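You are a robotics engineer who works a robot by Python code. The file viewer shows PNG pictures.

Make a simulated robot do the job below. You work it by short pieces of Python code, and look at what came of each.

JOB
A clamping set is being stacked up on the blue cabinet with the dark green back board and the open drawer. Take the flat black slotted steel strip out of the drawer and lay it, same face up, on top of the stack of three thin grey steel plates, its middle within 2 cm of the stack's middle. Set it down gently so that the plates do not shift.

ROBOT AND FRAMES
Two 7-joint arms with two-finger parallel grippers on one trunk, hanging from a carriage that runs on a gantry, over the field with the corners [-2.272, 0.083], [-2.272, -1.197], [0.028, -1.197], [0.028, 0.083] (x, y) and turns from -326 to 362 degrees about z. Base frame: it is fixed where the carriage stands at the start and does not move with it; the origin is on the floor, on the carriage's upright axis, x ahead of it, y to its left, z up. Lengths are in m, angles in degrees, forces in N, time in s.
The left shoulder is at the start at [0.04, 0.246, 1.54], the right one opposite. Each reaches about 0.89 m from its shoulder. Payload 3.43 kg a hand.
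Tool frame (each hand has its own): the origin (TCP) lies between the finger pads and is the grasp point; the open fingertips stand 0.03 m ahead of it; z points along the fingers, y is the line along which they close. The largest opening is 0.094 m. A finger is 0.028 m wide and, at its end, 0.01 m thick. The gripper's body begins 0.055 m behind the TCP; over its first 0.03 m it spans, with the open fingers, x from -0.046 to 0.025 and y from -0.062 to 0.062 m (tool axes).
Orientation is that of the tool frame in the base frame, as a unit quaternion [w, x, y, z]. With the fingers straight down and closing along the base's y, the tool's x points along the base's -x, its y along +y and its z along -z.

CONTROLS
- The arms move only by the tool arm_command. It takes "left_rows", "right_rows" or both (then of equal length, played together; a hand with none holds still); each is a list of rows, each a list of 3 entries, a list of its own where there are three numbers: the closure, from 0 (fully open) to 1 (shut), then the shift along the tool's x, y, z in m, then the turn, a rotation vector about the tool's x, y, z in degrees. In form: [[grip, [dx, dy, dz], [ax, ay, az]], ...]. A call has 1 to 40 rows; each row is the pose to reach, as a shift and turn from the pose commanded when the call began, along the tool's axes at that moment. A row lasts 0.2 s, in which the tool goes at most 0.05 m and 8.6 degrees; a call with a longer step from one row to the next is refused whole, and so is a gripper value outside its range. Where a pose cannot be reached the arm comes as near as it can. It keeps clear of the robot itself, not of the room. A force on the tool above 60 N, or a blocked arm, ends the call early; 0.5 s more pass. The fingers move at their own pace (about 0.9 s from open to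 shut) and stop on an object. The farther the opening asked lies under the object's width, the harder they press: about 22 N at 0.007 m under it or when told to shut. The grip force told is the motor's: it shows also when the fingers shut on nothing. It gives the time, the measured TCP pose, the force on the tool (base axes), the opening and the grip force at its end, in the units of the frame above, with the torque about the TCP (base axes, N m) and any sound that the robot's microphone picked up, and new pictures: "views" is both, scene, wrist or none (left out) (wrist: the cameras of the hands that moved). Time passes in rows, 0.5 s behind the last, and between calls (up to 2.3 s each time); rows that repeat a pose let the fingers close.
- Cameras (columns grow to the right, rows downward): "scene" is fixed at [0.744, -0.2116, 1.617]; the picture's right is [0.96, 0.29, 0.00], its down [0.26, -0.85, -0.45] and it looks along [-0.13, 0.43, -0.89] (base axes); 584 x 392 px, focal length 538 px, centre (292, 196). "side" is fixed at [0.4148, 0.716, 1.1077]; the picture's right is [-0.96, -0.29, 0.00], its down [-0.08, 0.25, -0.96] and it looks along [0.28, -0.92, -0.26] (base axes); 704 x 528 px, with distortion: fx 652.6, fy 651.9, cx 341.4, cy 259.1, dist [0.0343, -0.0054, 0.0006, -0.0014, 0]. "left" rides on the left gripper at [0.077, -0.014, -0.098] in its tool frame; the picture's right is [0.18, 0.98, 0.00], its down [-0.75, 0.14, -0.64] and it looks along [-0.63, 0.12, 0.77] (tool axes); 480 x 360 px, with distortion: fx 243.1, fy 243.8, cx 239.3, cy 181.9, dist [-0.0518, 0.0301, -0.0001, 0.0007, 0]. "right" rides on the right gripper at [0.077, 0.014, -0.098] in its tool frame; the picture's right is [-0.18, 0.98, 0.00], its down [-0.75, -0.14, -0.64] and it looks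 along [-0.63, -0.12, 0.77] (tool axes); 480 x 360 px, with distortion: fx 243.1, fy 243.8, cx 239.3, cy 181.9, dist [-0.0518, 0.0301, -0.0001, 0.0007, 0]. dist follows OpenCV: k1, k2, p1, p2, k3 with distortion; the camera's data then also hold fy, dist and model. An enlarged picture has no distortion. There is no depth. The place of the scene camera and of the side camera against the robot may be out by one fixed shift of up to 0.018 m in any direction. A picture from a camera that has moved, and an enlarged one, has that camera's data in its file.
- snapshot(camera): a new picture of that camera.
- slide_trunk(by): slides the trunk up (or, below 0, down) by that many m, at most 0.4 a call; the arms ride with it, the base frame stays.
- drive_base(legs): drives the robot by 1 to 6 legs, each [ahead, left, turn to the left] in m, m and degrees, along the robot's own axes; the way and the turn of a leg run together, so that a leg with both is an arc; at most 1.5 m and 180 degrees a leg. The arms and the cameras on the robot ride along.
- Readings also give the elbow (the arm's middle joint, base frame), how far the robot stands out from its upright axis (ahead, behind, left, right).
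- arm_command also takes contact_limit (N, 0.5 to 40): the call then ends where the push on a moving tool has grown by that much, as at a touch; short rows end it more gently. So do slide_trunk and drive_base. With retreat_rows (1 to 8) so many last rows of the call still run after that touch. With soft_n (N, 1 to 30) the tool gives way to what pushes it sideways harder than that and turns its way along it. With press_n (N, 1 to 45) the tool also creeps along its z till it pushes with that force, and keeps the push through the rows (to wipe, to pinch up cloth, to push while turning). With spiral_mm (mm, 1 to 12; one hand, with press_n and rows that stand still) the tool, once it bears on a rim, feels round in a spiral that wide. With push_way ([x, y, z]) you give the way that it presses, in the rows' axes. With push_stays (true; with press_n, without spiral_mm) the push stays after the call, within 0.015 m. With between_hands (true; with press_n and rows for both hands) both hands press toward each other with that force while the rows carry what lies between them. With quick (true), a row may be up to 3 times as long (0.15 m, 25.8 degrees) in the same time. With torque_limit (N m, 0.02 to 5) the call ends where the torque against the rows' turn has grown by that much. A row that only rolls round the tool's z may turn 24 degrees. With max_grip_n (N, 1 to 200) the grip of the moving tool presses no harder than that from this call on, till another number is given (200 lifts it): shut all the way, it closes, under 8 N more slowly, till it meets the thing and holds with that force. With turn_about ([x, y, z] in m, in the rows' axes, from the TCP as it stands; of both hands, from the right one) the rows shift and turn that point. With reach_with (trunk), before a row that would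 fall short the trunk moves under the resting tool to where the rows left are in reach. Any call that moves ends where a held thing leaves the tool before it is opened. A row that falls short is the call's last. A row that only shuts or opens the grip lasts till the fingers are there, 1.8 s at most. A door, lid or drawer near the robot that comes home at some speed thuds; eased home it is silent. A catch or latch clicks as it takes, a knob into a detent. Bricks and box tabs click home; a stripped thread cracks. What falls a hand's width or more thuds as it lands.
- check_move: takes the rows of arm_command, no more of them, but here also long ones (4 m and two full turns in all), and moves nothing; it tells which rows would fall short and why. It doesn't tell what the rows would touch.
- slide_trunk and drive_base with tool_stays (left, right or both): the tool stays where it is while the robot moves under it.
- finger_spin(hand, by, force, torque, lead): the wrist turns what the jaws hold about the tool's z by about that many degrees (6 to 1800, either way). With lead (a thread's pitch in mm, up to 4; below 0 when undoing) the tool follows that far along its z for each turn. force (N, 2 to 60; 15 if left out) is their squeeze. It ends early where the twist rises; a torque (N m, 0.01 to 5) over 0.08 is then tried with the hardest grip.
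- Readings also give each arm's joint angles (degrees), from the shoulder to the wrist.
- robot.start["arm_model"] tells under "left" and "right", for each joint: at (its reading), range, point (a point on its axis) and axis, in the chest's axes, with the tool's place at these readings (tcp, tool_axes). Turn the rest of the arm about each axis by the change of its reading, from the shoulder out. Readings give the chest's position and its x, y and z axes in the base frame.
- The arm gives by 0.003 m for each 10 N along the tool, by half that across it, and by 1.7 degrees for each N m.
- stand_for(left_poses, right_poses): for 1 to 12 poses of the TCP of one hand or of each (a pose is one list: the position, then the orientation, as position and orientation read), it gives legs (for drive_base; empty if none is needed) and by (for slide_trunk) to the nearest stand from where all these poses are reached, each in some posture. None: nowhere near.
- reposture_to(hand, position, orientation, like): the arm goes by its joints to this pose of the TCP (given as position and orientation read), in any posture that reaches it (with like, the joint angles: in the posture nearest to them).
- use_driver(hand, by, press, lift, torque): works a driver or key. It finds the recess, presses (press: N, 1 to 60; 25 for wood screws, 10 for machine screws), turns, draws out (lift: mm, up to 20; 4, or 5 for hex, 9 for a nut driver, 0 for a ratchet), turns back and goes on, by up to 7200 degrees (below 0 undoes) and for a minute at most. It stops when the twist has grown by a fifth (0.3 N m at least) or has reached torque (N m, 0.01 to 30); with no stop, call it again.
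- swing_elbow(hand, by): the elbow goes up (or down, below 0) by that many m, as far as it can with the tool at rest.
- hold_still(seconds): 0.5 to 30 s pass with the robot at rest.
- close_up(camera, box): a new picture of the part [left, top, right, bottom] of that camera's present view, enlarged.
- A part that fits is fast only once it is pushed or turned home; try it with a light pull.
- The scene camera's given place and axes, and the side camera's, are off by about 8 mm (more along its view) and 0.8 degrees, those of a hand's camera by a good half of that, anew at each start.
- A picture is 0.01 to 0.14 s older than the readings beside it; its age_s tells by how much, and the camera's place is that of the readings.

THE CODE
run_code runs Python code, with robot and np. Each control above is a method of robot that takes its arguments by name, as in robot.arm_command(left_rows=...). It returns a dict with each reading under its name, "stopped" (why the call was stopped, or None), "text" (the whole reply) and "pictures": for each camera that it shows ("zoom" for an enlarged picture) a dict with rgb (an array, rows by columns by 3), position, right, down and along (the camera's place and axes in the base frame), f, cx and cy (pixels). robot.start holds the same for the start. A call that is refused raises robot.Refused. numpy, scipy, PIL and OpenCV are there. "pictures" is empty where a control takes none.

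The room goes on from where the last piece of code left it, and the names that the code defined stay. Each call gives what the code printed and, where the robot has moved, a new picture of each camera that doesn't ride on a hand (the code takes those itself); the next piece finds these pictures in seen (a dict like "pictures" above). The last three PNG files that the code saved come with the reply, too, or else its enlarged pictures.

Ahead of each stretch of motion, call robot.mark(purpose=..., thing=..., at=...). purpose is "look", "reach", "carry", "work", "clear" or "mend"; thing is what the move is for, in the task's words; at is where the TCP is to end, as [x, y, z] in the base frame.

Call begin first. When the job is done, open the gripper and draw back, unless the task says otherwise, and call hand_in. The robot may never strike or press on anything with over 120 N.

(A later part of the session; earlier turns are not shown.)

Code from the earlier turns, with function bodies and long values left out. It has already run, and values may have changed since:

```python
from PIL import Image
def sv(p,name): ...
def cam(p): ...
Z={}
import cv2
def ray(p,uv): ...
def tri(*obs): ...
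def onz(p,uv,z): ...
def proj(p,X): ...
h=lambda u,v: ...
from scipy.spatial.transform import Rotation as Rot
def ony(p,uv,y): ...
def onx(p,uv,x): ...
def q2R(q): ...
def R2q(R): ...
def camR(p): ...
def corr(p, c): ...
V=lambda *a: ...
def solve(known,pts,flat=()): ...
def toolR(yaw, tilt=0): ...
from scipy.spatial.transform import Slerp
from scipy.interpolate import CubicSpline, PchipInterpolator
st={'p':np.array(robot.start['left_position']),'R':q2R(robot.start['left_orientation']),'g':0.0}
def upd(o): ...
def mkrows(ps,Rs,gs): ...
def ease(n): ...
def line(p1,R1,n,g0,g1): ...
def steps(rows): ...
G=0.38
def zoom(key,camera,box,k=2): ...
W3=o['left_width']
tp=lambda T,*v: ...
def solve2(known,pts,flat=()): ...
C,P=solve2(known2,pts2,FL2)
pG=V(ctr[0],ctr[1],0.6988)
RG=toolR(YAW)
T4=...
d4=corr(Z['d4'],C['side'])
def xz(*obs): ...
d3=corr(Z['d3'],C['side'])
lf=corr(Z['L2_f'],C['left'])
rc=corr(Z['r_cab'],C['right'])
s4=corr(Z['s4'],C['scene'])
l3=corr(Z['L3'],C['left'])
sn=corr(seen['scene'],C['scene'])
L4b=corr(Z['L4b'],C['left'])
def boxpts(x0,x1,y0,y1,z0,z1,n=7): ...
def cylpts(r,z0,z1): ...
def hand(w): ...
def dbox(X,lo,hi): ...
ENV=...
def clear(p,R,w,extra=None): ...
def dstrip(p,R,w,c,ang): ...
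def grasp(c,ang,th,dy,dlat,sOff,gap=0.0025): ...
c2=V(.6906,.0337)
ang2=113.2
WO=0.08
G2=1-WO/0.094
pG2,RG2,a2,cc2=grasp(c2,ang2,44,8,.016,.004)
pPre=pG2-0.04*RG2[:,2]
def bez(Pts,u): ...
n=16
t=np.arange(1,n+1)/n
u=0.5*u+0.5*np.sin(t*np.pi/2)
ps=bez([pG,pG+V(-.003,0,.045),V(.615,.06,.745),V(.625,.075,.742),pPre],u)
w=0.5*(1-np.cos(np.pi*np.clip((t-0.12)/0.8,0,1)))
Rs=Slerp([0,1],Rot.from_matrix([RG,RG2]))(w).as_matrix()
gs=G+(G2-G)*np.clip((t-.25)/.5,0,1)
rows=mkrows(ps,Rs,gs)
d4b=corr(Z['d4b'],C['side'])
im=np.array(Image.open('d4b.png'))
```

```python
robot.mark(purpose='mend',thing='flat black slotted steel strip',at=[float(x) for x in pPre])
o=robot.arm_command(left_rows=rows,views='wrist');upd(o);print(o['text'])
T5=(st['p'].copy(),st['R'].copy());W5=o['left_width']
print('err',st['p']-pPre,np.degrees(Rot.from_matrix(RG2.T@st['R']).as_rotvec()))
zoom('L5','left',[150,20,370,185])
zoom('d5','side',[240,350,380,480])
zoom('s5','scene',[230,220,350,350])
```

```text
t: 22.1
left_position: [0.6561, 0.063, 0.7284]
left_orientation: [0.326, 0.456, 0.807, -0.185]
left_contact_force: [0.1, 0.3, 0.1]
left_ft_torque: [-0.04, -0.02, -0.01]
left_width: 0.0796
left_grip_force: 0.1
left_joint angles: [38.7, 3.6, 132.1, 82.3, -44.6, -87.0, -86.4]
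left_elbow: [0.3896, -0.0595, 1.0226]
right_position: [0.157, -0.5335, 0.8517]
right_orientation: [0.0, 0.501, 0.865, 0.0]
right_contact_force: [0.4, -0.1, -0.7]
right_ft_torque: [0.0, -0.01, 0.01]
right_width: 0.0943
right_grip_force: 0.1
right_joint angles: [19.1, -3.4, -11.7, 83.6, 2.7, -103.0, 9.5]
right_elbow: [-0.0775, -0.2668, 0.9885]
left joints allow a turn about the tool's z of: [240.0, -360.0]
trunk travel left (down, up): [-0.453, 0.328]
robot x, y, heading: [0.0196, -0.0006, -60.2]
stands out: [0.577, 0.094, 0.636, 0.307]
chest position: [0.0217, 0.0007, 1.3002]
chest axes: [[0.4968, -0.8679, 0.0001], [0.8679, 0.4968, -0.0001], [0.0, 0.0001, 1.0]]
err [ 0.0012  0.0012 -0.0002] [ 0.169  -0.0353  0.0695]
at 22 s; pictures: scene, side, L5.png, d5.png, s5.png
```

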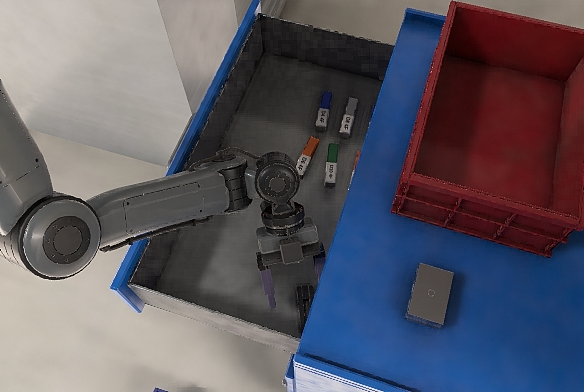

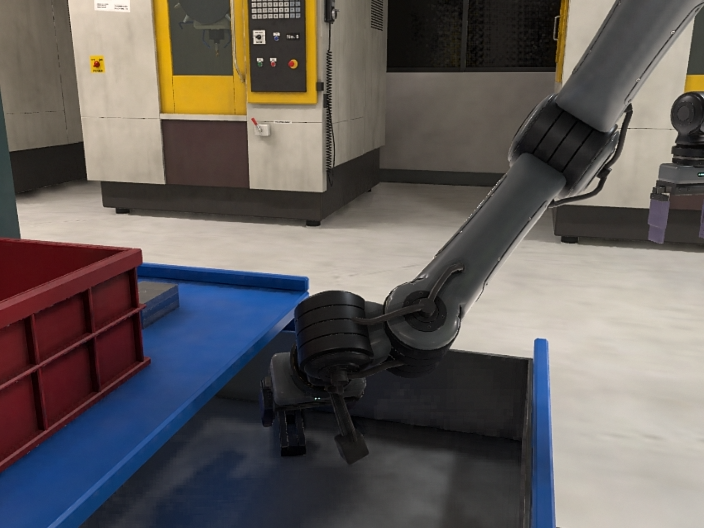

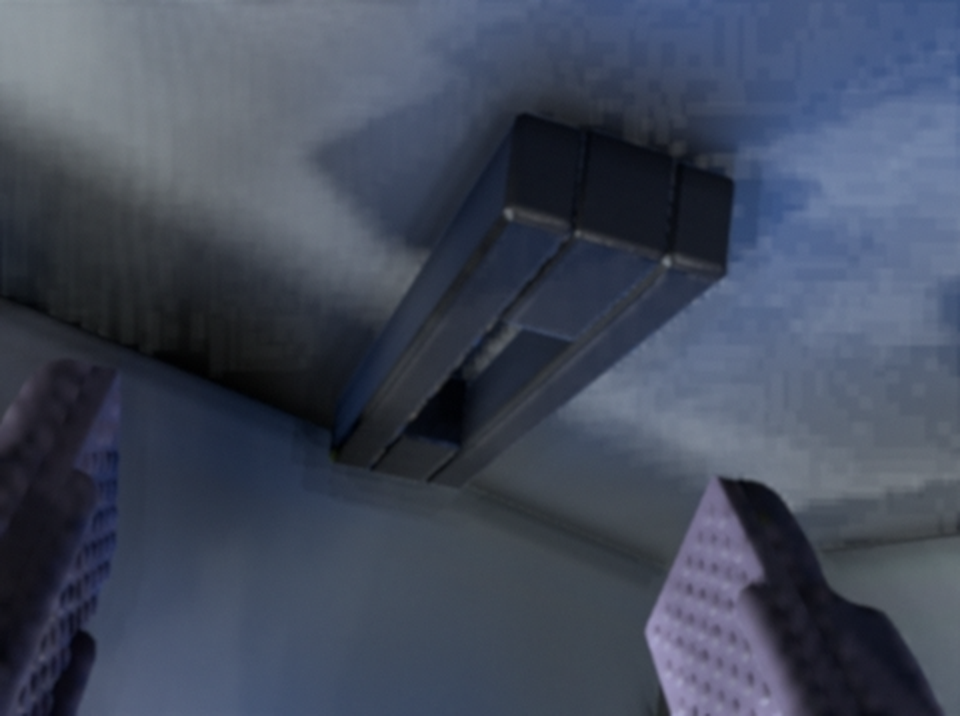

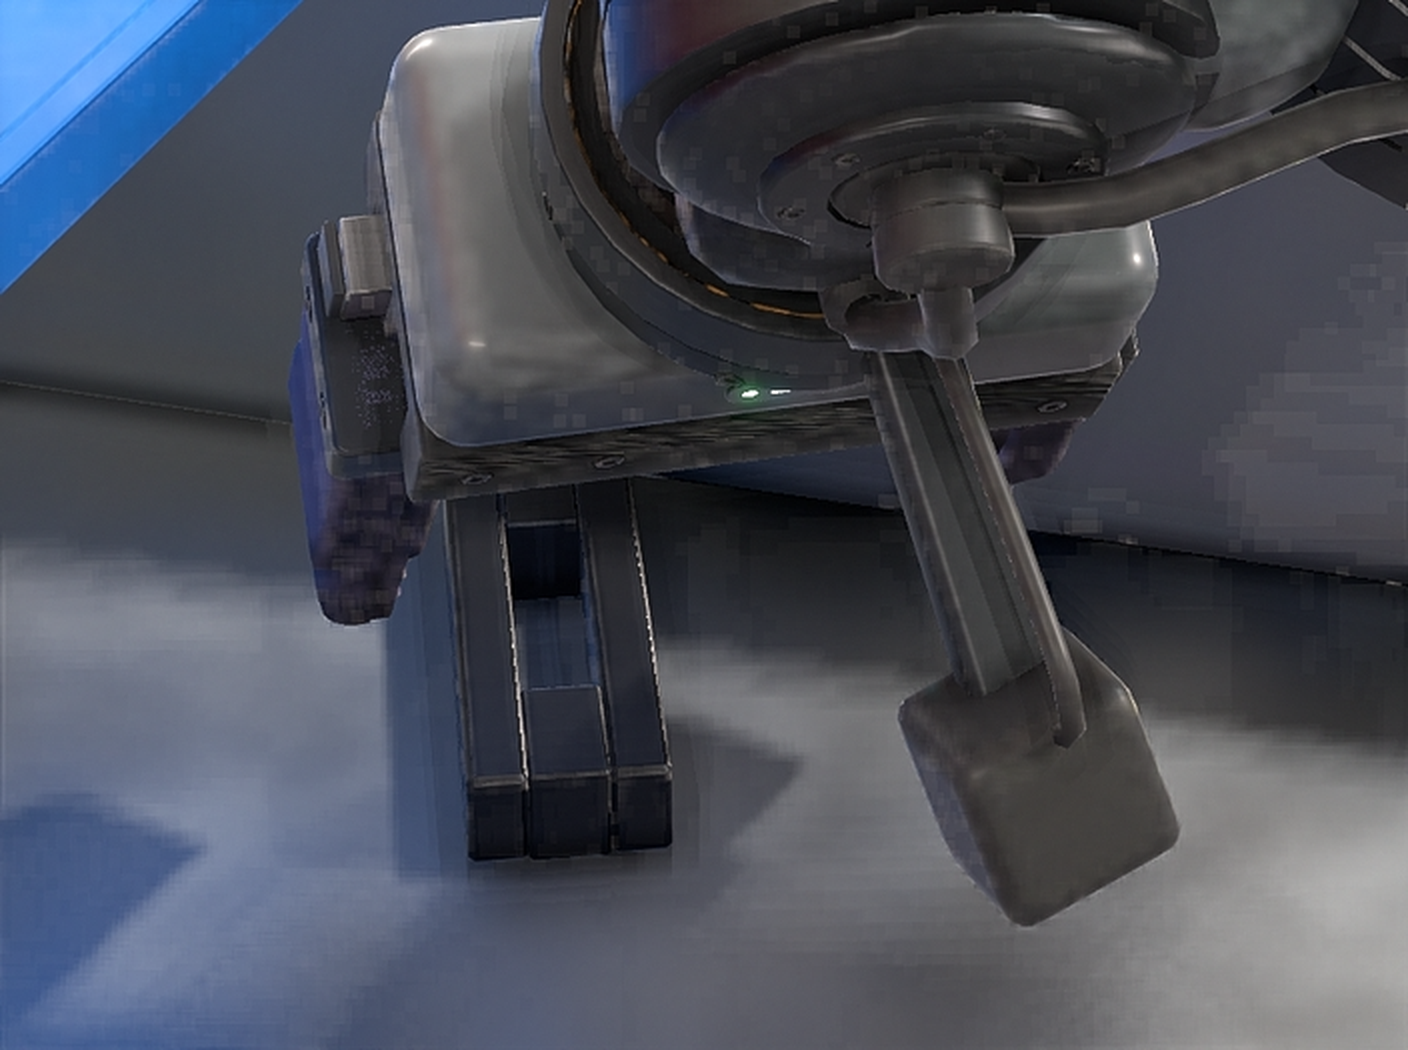

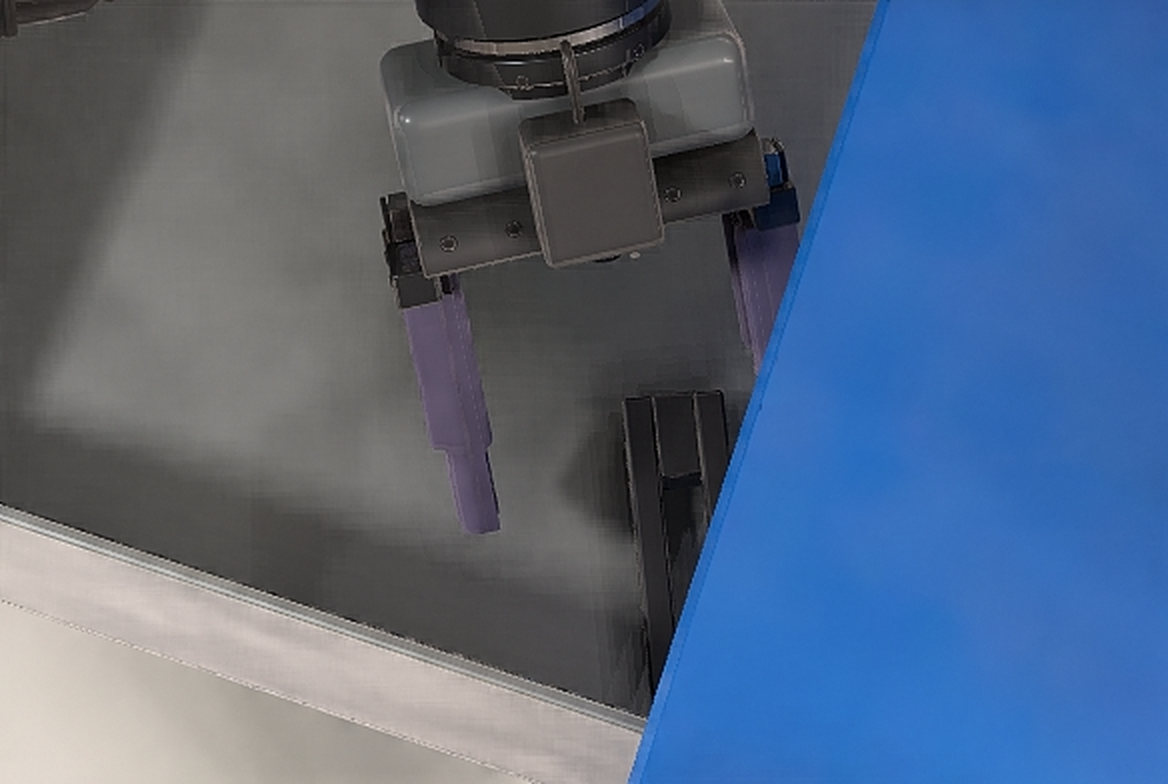

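```python
d5=corr(Z['d5'],C['side']);s5=corr(Z['s5'],C['scene']);L5=corr(Z['L5'],C['left'])
A,ra=tri((d5,h(669,769)),(s5,h(625,400)),(L5,h(507,214)));B,rb=tri((d5,h(470,780)),(s5,h(722,391)),(L5,h(726,273)))
print(A,ra,B,rb)
print('bottom',tri((d5,h(672,845)),(L5,h(521,114))),tri((d5,h(471,860)),(L5,h(734,178))))
F1=onz(L5,h(331,459),0.679);F2=onz(L5,h(462,488),0.679);print('far',F1,F2)
for v in (onz(s5,h(625,400),.679)-onz(s5,h(651,690),.679), onz(d5,h(669,769),.679)-onz(d5,h(634,480),.679),onz(d5,h(468,780),.679)-onz(d5,h(445,505),.679),onz(L5,h(507,214),.679)-F1):
    print(np.degrees(np.arctan2(v[1],v[0])),np.linalg.norm(v))
print('tips',[2*proj(L5,tp(T5,x,y*W5/2,.03)) for x,y in((.014,-1),(.014,1),(-.014,1))], 2*proj(s5,tp(T5,.014,-W5/2,.03)), 2*proj(d5,tp(T5,.014,W5/2,.03)))
ang3=113.2;c3=((A+B)/2)[:2]-0.0495*V(np.cos(np.radians(ang3)),np.sin(np.radians(ang3)));print(c3)
print(dstrip(pG2+V(.0012,.0012,0),RG2,W5,c3,ang3))
```

```text
[0.6515 0.0733 0.6785] [0.0003, 0.0001, 0.0003] [0.6778 0.0847 0.6782] [0.0007, 0.0002, 0.0008]
bottom (array([0.6509, 0.0741, 0.6667]), [0.0002, 0.0002]) (array([0.6785, 0.0837, 0.6647]), [0.0004, 0.0004])
far [ 0.688  -0.0115  0.679 ] [ 0.7138 -0.0006  0.679 ]
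113.13309863643883 0.08487100074493138
113.11368491232682 0.08711942848904423
114.04901626939203 0.08195493017902013
113.62135103897583 0.09369531279987282
tips [array([135.4015, 383.0634]), array([720.6863, 486.5085]), array([649.8009, 645.6069])] [499.5007 483.8053] [381.0795 614.38  ]
[0.6841 0.0335]
{'f+': 0.0145, 'f-': 0.0318, 'body': 0.0458, 'cam': 0.0706}
at 22 s; pictures: none, as the robot has not moved
```

```python
pG3,RG3,a3,cc3=grasp(c3,ang3,44,8,.012,.002,gap=0.0022)
print(pG3,clear(pG3,RG3,W5),dstrip(pG3,RG3,W5,c3,ang3))
st['p']=T5[0].copy();st['R']=RG2.copy()
rows=line(pG3,RG3,6,G2,G2)
robot.mark(purpose='reach',thing='flat black slotted steel strip',at=[float(x) for x in pG3])
o=robot.arm_command(left_rows=rows,contact_limit=6,views='none');upd(o)
print(o['stopped'],o['left_position'],o['left_contact_force'],o['t'])
if o['stopped'] is None and np.linalg.norm(o['left_contact_force'])<4:
    o=robot.arm_command(left_rows=[[1.0,[0,0,0],[0,0,0]]],views='none');upd(o)
print(o['text'])
T6=(st['p'].copy(),st['R'].copy());W6=o['left_width']
zoom('L6','left',[140,0,340,180])
zoom('s6','scene',[240,240,340,350])
zoom('d6','side',[240,360,380,490])
```

```text
[0.6673 0.0382 0.6995] {'slab': (0.0153, 'body'), 'lip': (0.1137, 'box'), 'wall': (0.017, 'f-'), 'floor': (0.0022, 'f-'), 'front': (0.1366, 'wrist'), 'crate': (0.1121, 'wrist'), 'tubes': (0.0908, 'cam'), 'stack': (0.1464, 'body')} {'f+': 0.0111, 'f-': 0.0351, 'body': 0.0461, 'cam': 0.0712}
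None [0.6662, 0.0394, 0.6989] [0.5, 0.0, -0.3] 24.2
t: 25.2
left_position: [0.6666, 0.0376, 0.6997]
left_orientation: [0.325, 0.455, 0.809, -0.183]
left_contact_force: [-0.7, 0.1, 0.5]
left_mean force: [0.26, 0.02, 0.33]
left_ft_torque: [-0.04, -0.05, -0.04]
left_width: 0.0294
left_grip_force: 22.7
left_joint angles: [34.4, 1.4, 125.9, 75.3, -40.3, -78.5, -85.3]
left_elbow: [0.3702, -0.0497, 1.0107]
right_position: [0.157, -0.5333, 0.8516]
right_orientation: [0.0, 0.501, 0.865, 0.0]
right_contact_force: [0.1, 0.4, 0.3]
right_mean force: [0.2, -0.11, 0.04]
right_ft_torque: [-0.02, 0.03, 0.02]
right_width: 0.0943
right_grip_force: 0.0
right_joint angles: [19.1, -3.4, -11.7, 83.6, 2.7, -103.0, 9.5]
right_elbow: [-0.0775, -0.2668, 0.9885]
left joints allow a turn about the tool's z of: [240.0, -360.0]
trunk travel left (down, up): [-0.453, 0.328]
robot x, y, heading: [0.0196, -0.0006, -60.2]
stands out: [0.577, 0.094, 0.626, 0.307]
chest position: [0.0218, 0.0009, 1.3002]
chest axes: [[0.4968, -0.8679, 0.0], [0.8679, 0.4968, 0.0001], [0.0, -0.0001, 1.0]]
at 25 s; pictures: scene, side, L6.png, s6.png, d6.png
```

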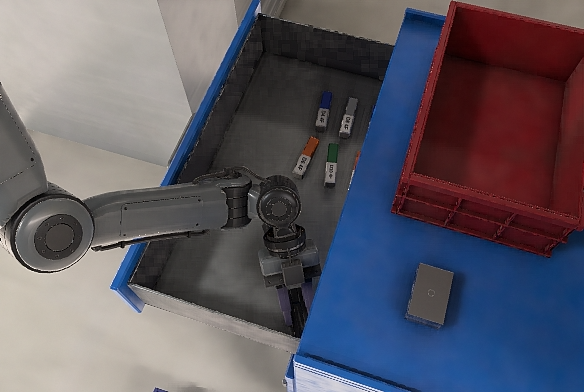

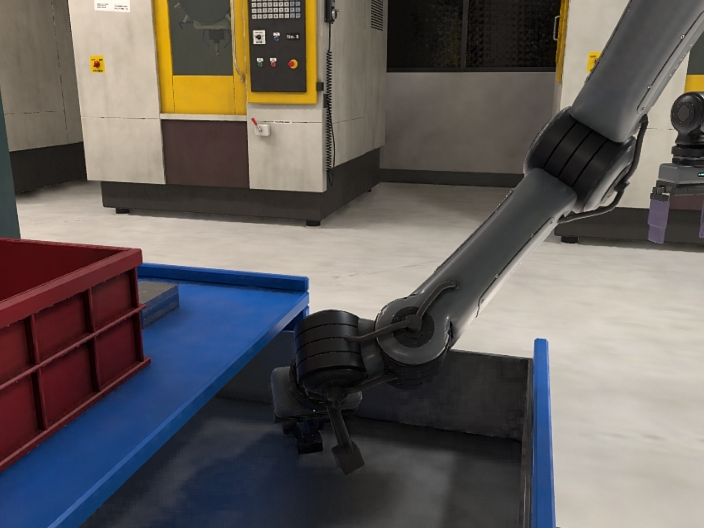

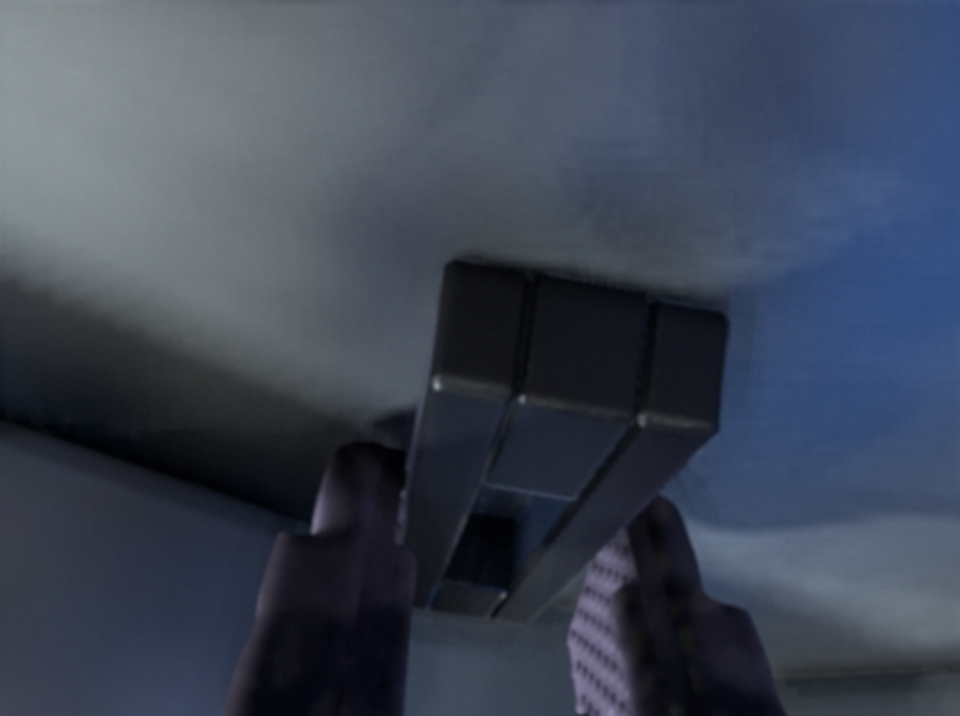

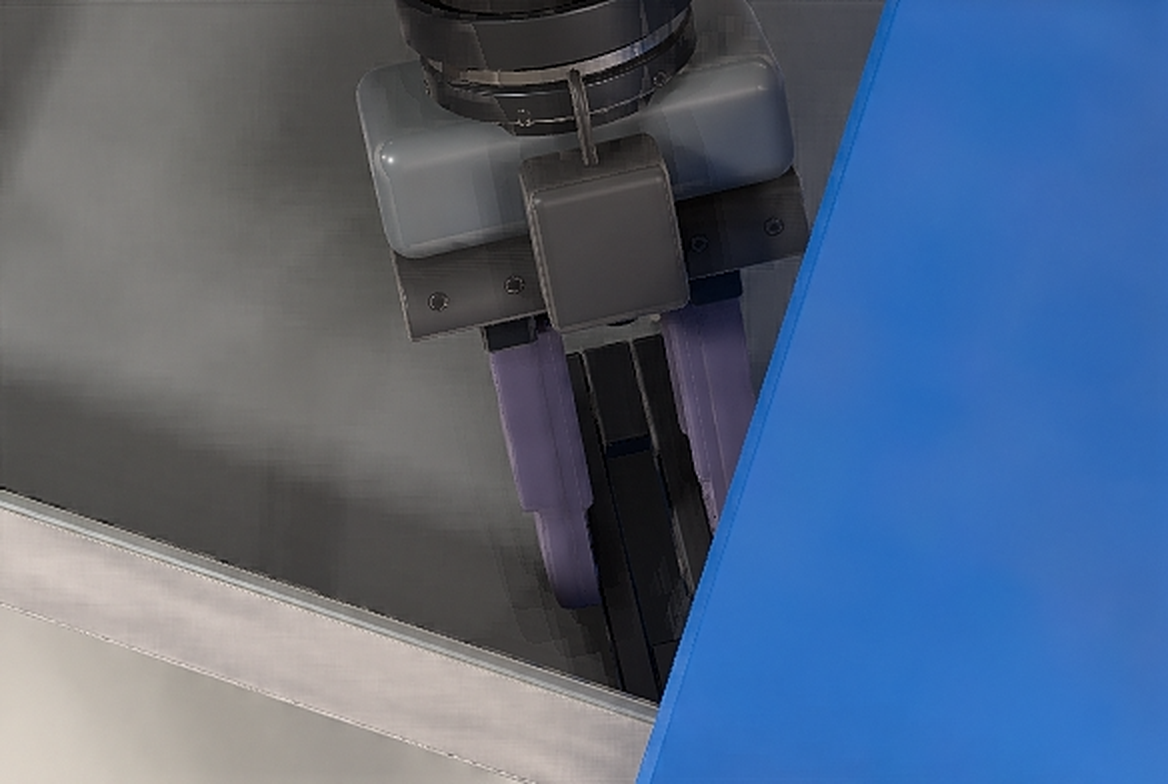

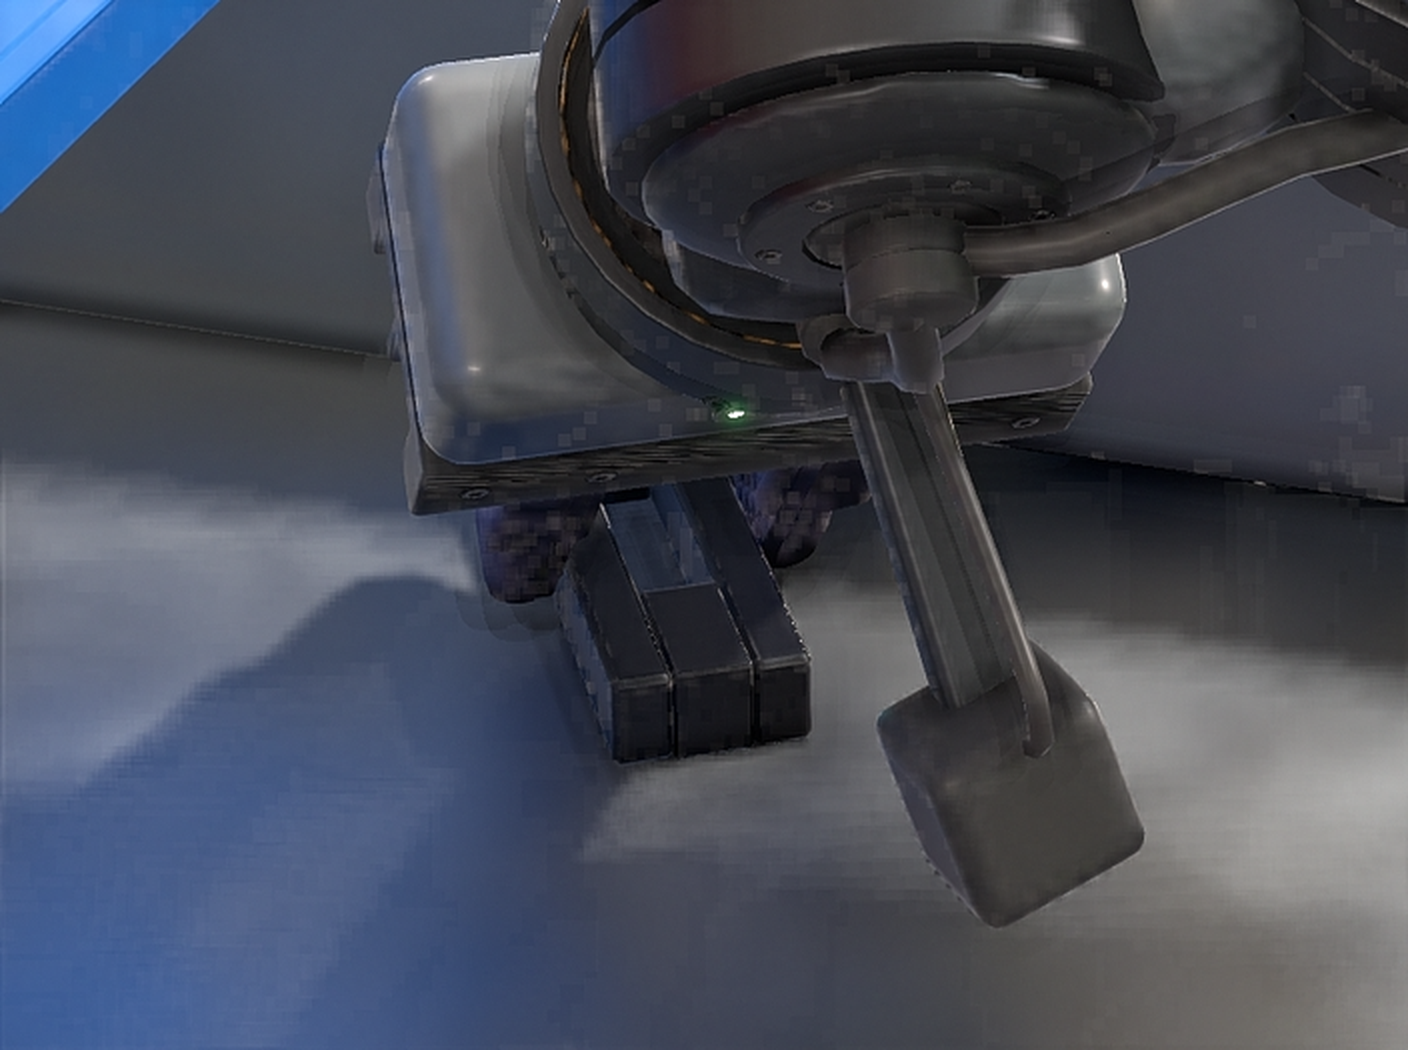

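```python
d6=corr(Z['d6'],C['side']);s6=corr(Z['s6'],C['scene']);L6=corr(Z['L6'],C['left'])
A,ra=tri((d6,h(809,657)),(L6,h(433,381)));B,rb=tri((d6,h(613,683)),(L6,h(719,429)));print(A,ra,B,rb)
print('bottom',tri((d6,h(809,736)),(L6,h(447,258))),tri((d6,h(615,764)),(L6,h(728,312))))
v=onz(s6,h(585,353),.6785)-onz(s6,h(657,700),.6785);ang6=np.degrees(np.arctan2(v[1],v[0]));print('dir',ang6,'hand',np.degrees(np.arctan2(T6[1][1,0],T6[1][0,0])))
a6=V(np.cos(np.radians(ang6)),np.sin(np.radians(ang6)),0)
c6=(A+B)/2-0.0495*a6;c6[2]=0.6657   # middle of the underside
off=T6[1].T@(c6-T6[0]);print('centre',c6,'in tool',off,'apex',tp(T6,.014,0,.03))
Rs6=Rot.from_euler('z',ang6,degrees=True).as_matrix()
stripT=(c6+boxpts(-.0495,.0495,-.0147,.0147,0,.0135)@Rs6.T-T6[0])@T6[1]
stk=V(.8562,.0731,.8485)
dyaw=180-ang6
Rz=lambda a:Rot.from_euler('z',a,degrees=True).as_matrix()
RP=Rz(dyaw)@T6[1]
st['p']=T6[0].copy();st['R']=T6[1].copy()
cEnd=stk+V(0,0,.014)
# path of the strip's middle
way=np.array([c6,c6+V(-.008,.006,.014),V(.640,.048,.725),V(.620,.062,.79),V(.632,.070,.855),V(.685,.073,.895),V(.77,.073,.903),V(.838,.073,.888),cEnd])
sarc=np.r_[0,np.cumsum(np.linalg.norm(np.diff(way,axis=0),axis=1))];sp=CubicSpline(sarc,way,bc_type='natural')
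n=24;t=np.arange(1,n+1)/n;u=ease(n);cs=sp(u*sarc[-1])
wy=0.5*(1-np.cos(np.pi*np.clip((u-0.06)/0.72,0,1)))
Rs=[Rz(dyaw*x)@T6[1] for x in wy];ps=[c-R@off for c,R in zip(cs,Rs)]
for c,p,R,x in zip(cs,ps,Rs,wy):
    cl=clear(p,R,W6,stripT);print(c,round(dyaw*x),{k:cl[k] for k in('slab','wall','crate','stack','front')})
rows=mkrows(ps,Rs,[1.0]*n);print(steps(rows))
print(robot.check_move(left_rows=rows)['text'])
```

```text
[0.6344 0.0613 0.6791] [0.0008, 0.0008] [0.6599 0.0747 0.6779] [0.0009, 0.0009]
bottom (array([0.6337, 0.0625, 0.6673]), [0.0004, 0.0004]) (array([0.6595, 0.0749, 0.6654]), [0.0005, 0.0005])
dir 119.86029178878874 hand 121.30218204682745
centre [0.6718 0.0251 0.6657] in tool [ 0.0139 -0.0021  0.0338] apex [0.6721 0.0285 0.6684]
[0.6708 0.0258 0.6673] 0 {'slab': (0.0158, 'body'), 'wall': (0.0065, 'strip'), 'crate': (0.1135, 'wrist'), 'stack': (0.147, 'body'), 'front': (0.1362, 'wrist')}
[0.6681 0.0278 0.6721] 0 {'slab': (0.016, 'body'), 'wall': (0.0086, 'strip'), 'crate': (0.115, 'wrist'), 'stack': (0.1477, 'body'), 'front': (0.134, 'cam')}
[0.6636 0.0312 0.6799] 0 {'slab': (0.0166, 'body'), 'wall': (0.0119, 'strip'), 'crate': (0.118, 'wrist'), 'stack': (0.1491, 'body'), 'front': (0.1295, 'cam')}
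[0.6575 0.0357 0.6909] 0 {'slab': (0.0172, 'body'), 'wall': (0.0165, 'strip'), 'crate': (0.1223, 'wrist'), 'stack': (0.1519, 'body'), 'front': (0.1234, 'cam')}
[0.65   0.0411 0.7048] 1 {'slab': (0.0183, 'body'), 'wall': (0.022, 'strip'), 'crate': (0.129, 'wrist'), 'stack': (0.1571, 'body'), 'front': (0.1146, 'cam')}
[0.6415 0.047  0.7217] 2 {'slab': (0.0272, 'body'), 'wall': (0.0282, 'strip'), 'crate': (0.136, 'body'), 'stack': (0.1656, 'body'), 'front': (0.1024, 'cam')}
[0.6327 0.0526 0.7418] 5 {'slab': (0.0393, 'f+'), 'wall': (0.0346, 'strip'), 'crate': (0.1421, 'body'), 'stack': (0.1709, 'strip'), 'front': (0.087, 'cam')}
[0.6248 0.0577 0.765 ] 10 {'slab': (0.0345, 'strip'), 'wall': (0.0412, 'strip'), 'crate': (0.1491, 'body'), 'stack': (0.1685, 'strip'), 'front': (0.0754, 'cam')}
[0.6199 0.0622 0.7914] 16 {'slab': (0.0274, 'strip'), 'wall': (0.0503, 'strip'), 'crate': (0.1564, 'body'), 'stack': (0.1662, 'strip'), 'front': (0.0755, 'cam')}
[0.6202 0.0662 0.8204] 24 {'slab': (0.0243, 'strip'), 'wall': (0.0708, 'strip'), 'crate': (0.1613, 'body'), 'stack': (0.1625, 'strip'), 'front': (0.0852, 'cam')}
[0.6285 0.0694 0.8488] 32 {'slab': (0.0333, 'strip'), 'wall': (0.0962, 'strip'), 'crate': (0.1559, 'f+'), 'stack': (0.1522, 'strip'), 'front': (0.1052, 'cam')}
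[0.6468 0.0715 0.8726] 40 {'slab': (0.0541, 'strip'), 'wall': (0.1196, 'strip'), 'crate': (0.1405, 'f+'), 'stack': (0.1351, 'strip'), 'front': (0.1329, 'cam')}
[0.6723 0.0727 0.8897] 48 {'slab': (0.0712, 'strip'), 'wall': (0.1375, 'strip'), 'crate': (0.1223, 'f+'), 'stack': (0.1151, 'strip'), 'front': (0.1627, 'cam')}
[0.7001 0.0732 0.8993] 54 {'slab': (0.0808, 'strip'), 'wall': (0.1485, 'strip'), 'crate': (0.1062, 'f+'), 'stack': (0.0951, 'strip'), 'front': (0.1906, 'cam')}
[0.7279 0.0732 0.9029] 58 {'slab': (0.0844, 'strip'), 'wall': (0.1523, 'f-'), 'crate': (0.0954, 'f+'), 'stack': (0.0762, 'strip'), 'front': (0.2147, 'cam')}
[0.7552 0.0731 0.9032] 60 {'slab': (0.0847, 'strip'), 'wall': (0.1525, 'f-'), 'crate': (0.0883, 'f+'), 'stack': (0.0608, 'strip'), 'front': (0.2349, 'cam')}
[0.7818 0.073  0.9028] 60 {'slab': (0.0843, 'strip'), 'wall': (0.152, 'f-'), 'crate': (0.0872, 'body'), 'stack': (0.0543, 'strip'), 'front': (0.254, 'cam')}
[0.8059 0.0729 0.901 ] 60 {'slab': (0.0825, 'strip'), 'wall': (0.1505, 'f-'), 'crate': (0.0779, 'body'), 'stack': (0.0525, 'strip'), 'front': (0.2714, 'cam')}
[0.825 0.073 0.896] 60 {'slab': (0.0775, 'strip'), 'wall': (0.1463, 'f-'), 'crate': (0.072, 'body'), 'stack': (0.0475, 'strip'), 'front': (0.2838, 'cam')}
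[0.8384 0.073  0.8877] 60 {'slab': (0.0692, 'strip'), 'wall': (0.1395, 'f-'), 'crate': (0.0697, 'body'), 'stack': (0.0392, 'strip'), 'front': (0.2905, 'cam')}
[0.8468 0.073  0.8779] 60 {'slab': (0.0594, 'strip'), 'wall': (0.1317, 'f-'), 'crate': (0.0694, 'body'), 'stack': (0.0294, 'strip'), 'front': (0.2928, 'cam')}
[0.8521 0.0731 0.8696] 60 {'slab': (0.0511, 'strip'), 'wall': (0.1253, 'f-'), 'crate': (0.0691, 'body'), 'stack': (0.0211, 'strip'), 'front': (0.2935, 'cam')}
[0.8552 0.0731 0.8643] 60 {'slab': (0.0458, 'strip'), 'wall': (0.1213, 'f-'), 'crate': (0.069, 'body'), 'stack': (0.0158, 'strip'), 'front': (0.2939, 'cam')}
[0.8562 0.0731 0.8625] 60 {'slab': (0.044, 'strip'), 'wall': (0.12, 'f-'), 'crate': (0.0689, 'body'), 'stack': (0.014, 'strip'), 'front': (0.294, 'cam')}
(np.float64(0.03012850007610993), np.float64(8.36486501353599))
every row is in reach
at 25 s; pictures: scene, side
```

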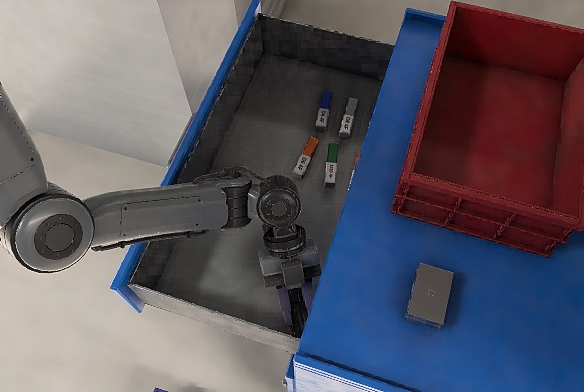

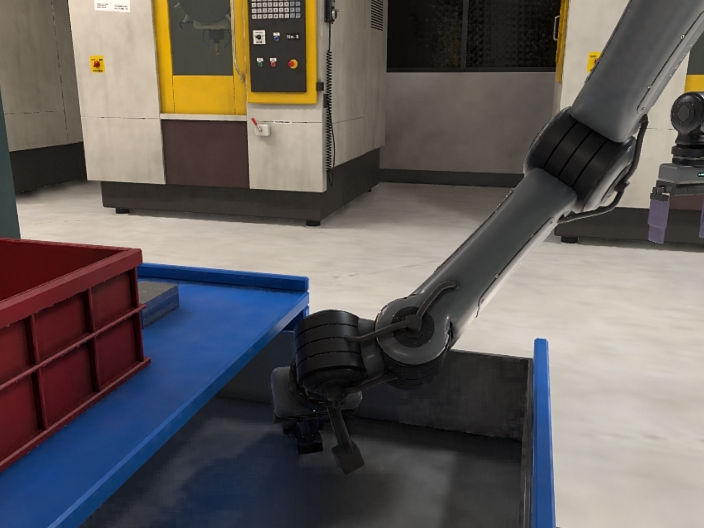

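```python
ang6=121.0;a6=V(np.cos(np.radians(ang6)),np.sin(np.radians(ang6)),0)
off=V(.0138,0,.0337);c6=T6[0]+T6[1]@off;dyaw=180-ang6;RP=Rz(dyaw)@T6[1]
cEnd=stk+V(0,0,.016)
way=np.array([c6,c6+V(-.008,.006,.014),V(.640,.048,.725),V(.618,.062,.79),V(.630,.070,.855),V(.685,.073,.895),V(.77,.073,.903),V(.838,.073,.889),cEnd])
sarc=np.r_[0,np.cumsum(np.linalg.norm(np.diff(way,axis=0),axis=1))];sp=CubicSpline(sarc,way,bc_type='natural')
n=26;u=ease(n);cs=sp(u*sarc[-1])
wy=0.5*(1-np.cos(np.pi*np.clip((u-0.06)/0.76,0,1)))
Rs=[Rz(dyaw*x)@T6[1] for x in wy];ps=[c-R@off for c,R in zip(cs,Rs)]
print(min(clear(p,R,W6,stripT)['slab'] for p,R in zip(ps,Rs)))
rows=mkrows(ps,Rs,[1.0]*n);print(steps(rows))
ck=robot.check_move(left_rows=rows)['text'];print(ck)
pPlace=stk-RP@off
if 'every row is in reach' in ck:
    robot.mark(purpose='carry',thing='flat black slotted steel strip',at=[float(x) for x in pPlace])
    o=robot.arm_command(left_rows=rows,views='wrist');upd(o);print(o['text'])
    T7=(st['p'].copy(),st['R'].copy());print('err',T7[0]-ps[-1],np.degrees(Rot.from_matrix(RP.T@T7[1]).as_rotvec()))
    zoom('L7','left',[140,0,340,180])
    zoom('s7','scene',[380,245,480,345])
    zoom('d7','side',[110,240,240,350])
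```

```text
(0.0158, 'body')
(np.float64(0.028073372604382606), np.float64(7.274544171212933))
every row is in reach
t: 33.0
left_position: [0.8416, 0.074, 0.8968]
left_orientation: [0.373, -0.001, 0.928, 0.0]
left_contact_force: [-0.3, -0.5, -2.4]
left_ft_torque: [0.0, 0.01, 0.0]
left_width: 0.0294
left_grip_force: 22.4
left_joint angles: [-13.1, 26.3, 45.0, 92.6, -18.4, -58.2, 46.2]
left_elbow: [0.3801, 0.2132, 1.0052]
right_position: [0.1567, -0.5335, 0.8516]
right_orientation: [0.0, 0.501, 0.865, 0.0]
right_contact_force: [-0.3, 0.1, 0.3]
right_ft_torque: [0.03, 0.04, 0.02]
right_width: 0.0943
right_grip_force: 0.1
right_joint angles: [19.1, -3.4, -11.7, 83.6, 2.7, -103.0, 9.5]
right_elbow: [-0.0775, -0.2668, 0.9885]
left joints allow a turn about the tool's z of: [300.0, -330.0]
trunk travel left (down, up): [-0.453, 0.328]
robot x, y, heading: [0.0197, -0.0006, -60.2]
stands out: [0.577, 0.094, 0.787, 0.307]
chest position: [0.0215, 0.0008, 1.3002]
chest axes: [[0.4968, -0.8679, -0.0001], [0.8679, 0.4968, -0.0002], [0.0002, 0.0001, 1.0]]
err [-0.0012  0.001  -0.0016] [ 0.1391 -0.0094  0.1118]
at 33 s; pictures: scene, side, L7.png, s7.png, d7.png
```

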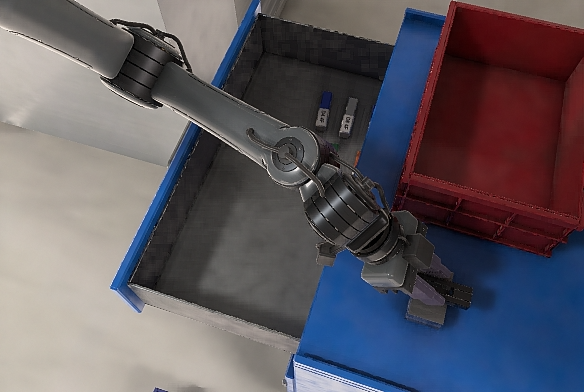

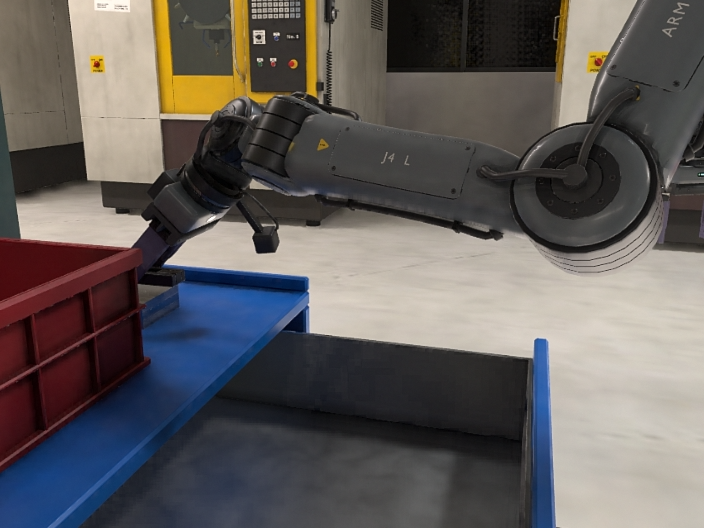

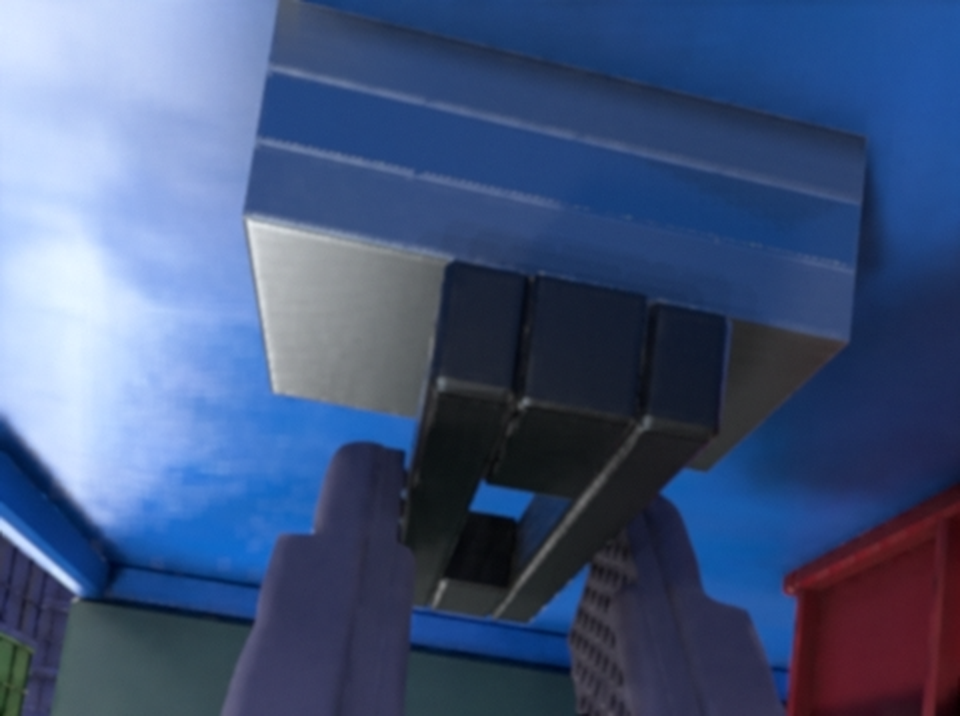

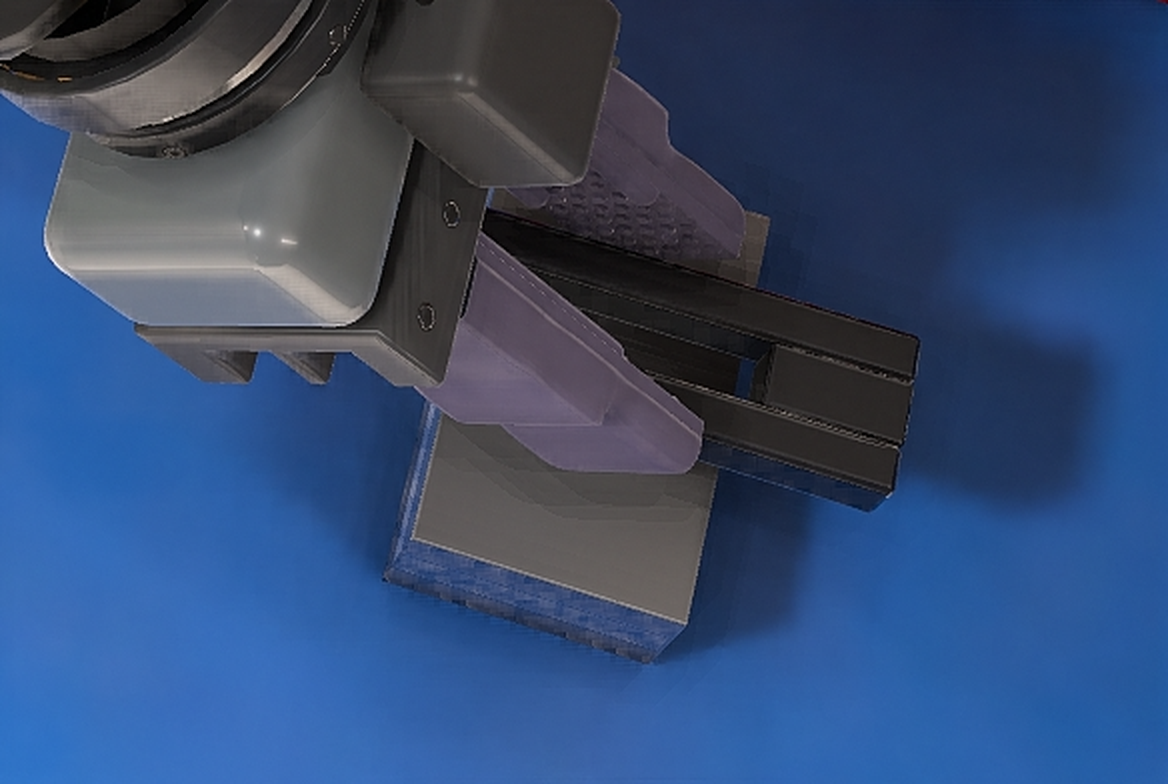

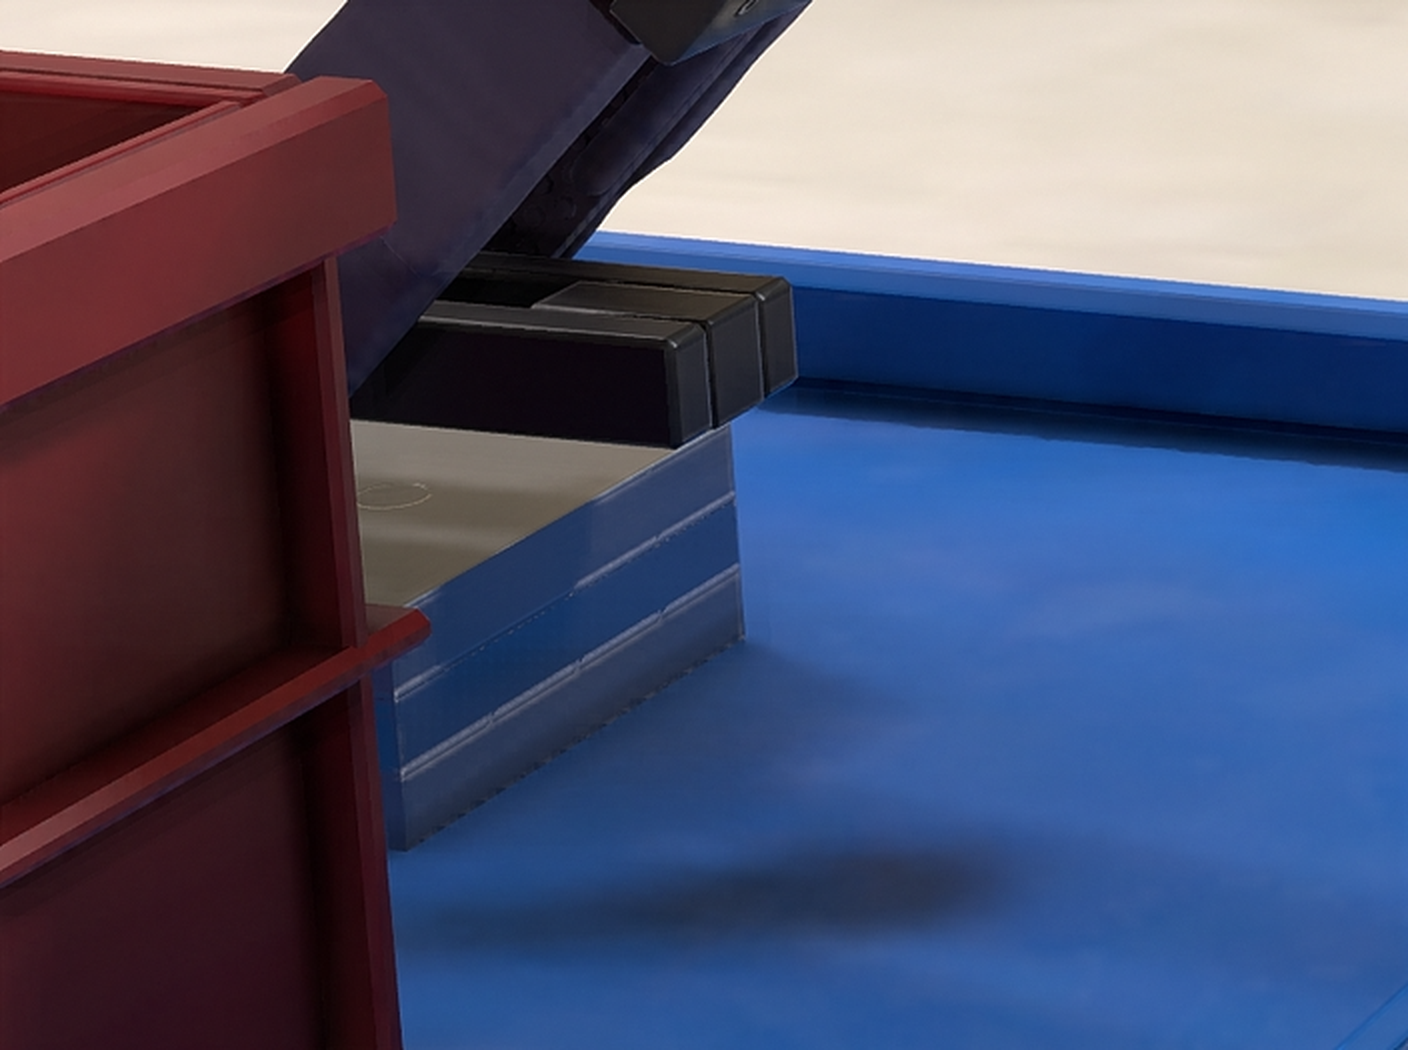

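```python
d7=corr(Z['d7'],C['side']);s7=corr(Z['s7'],C['scene']);L7=corr(Z['L7'],C['left'])
print('near top +y',tri((d7,h(675,343)),(L7,h(719,430))),'near top -y',tri((d7,h(789,281)),(L7,h(436,383))))
print('near bot +y',tri((d7,h(675,448)),(L7,h(728,314))),'near bot -y',tri((d7,h(798,378)),(L7,h(450,260))))
print('far top -y',tri((s7,h(894,491)),(L7,h(412,604))),'far top +y',tri((s7,h(920,338)),(L7,h(531,622))))
print('stack',tri((s7,h(412,538)),(L7,h(246,215))),tri((s7,h(687,624)),(L7,h(272,393))),tri((s7,h(770,217)),(L7,h(708,471))))
print('model underside centre',T7[0]+T7[1]@off)
print([onz(s7,h(*uv),0.8765) for uv in [(894,491),(920,338)]])
```

```text
near top +y (array([0.8072, 0.0852, 0.8761]), [0.0004, 0.0004]) near top -y (array([0.8079, 0.0569, 0.8762]), [0.0001, 0.0001])
near bot +y (array([0.8081, 0.0853, 0.863 ]), [0.0001, 0.0001]) near bot -y (array([0.8077, 0.0566, 0.8636]), [0.0001, 0.0001])
far top -y (array([0.906 , 0.0605, 0.8751]), [0.0012, 0.0012]) far top +y (array([0.9053, 0.0866, 0.8758]), [0.001, 0.001])
stack (array([0.831 , 0.0329, 0.8489]), [0.0005, 0.0005]) (array([0.8806, 0.0326, 0.849 ]), [0.0008, 0.0008]) (array([0.8809, 0.1118, 0.8485]), [0.0012, 0.0012])
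model underside centre [0.855  0.074  0.8629]
[array([0.9055, 0.0587, 0.8765]), array([0.9051, 0.0874, 0.8765])]
at 33 s; pictures: none, as the robot has not moved
```

```python
dz=np.array([2,5.5,9,11.2,12.4,13.1,13.7,14.3,14.9,15.5,16.1,16.7])/1000
rows=mkrows([st['p']-V(0,0,x) for x in dz],[st['R']]*len(dz),[1.0]*len(dz))
o=robot.arm_command(left_rows=rows,contact_limit=2.0,views='none');upd(o);print(o['text'])
zoom('L8','left',[140,0,340,180])
zoom('d8','side',[110,240,240,350])
```

```text
t: 35.7
left_position: [0.8415, 0.0724, 0.8841]
left_orientation: [0.373, -0.001, 0.928, -0.001]
left_contact_force: [0.3, -0.4, -1.7]
left_ft_torque: [0.02, 0.01, 0.02]
left_width: 0.0294
left_grip_force: 21.8
left_joint angles: [-13.7, 26.3, 43.4, 91.1, -16.1, -56.3, 45.8]
left_elbow: [0.3802, 0.2136, 1.0092]
right_position: [0.1568, -0.5334, 0.8515]
right_orientation: [0.0, 0.501, 0.865, 0.0]
right_contact_force: [0.5, -0.1, 0.3]
right_ft_torque: [-0.02, 0.0, 0.0]
right_width: 0.0943
right_grip_force: 0.1
right_joint angles: [19.1, -3.4, -11.7, 83.6, 2.7, -103.0, 9.5]
right_elbow: [-0.0775, -0.2668, 0.9885]
left joints allow a turn about the tool's z of: [300.0, -330.0]
trunk travel left (down, up): [-0.453, 0.328]
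robot x, y, heading: [0.0197, -0.0006, -60.2]
stands out: [0.577, 0.094, 0.786, 0.307]
chest position: [0.0216, 0.0008, 1.3001]
chest axes: [[0.4968, -0.8679, -0.0001], [0.8679, 0.4968, -0.0001], [0.0002, 0.0, 1.0]]
stopped in row 11 (left hand): the force on the tool changed by as much as was asked; the commanded pose now lies on the row's line, as far along as the tool got
at 36 s; pictures: scene, side, L8.png, d8.png
```

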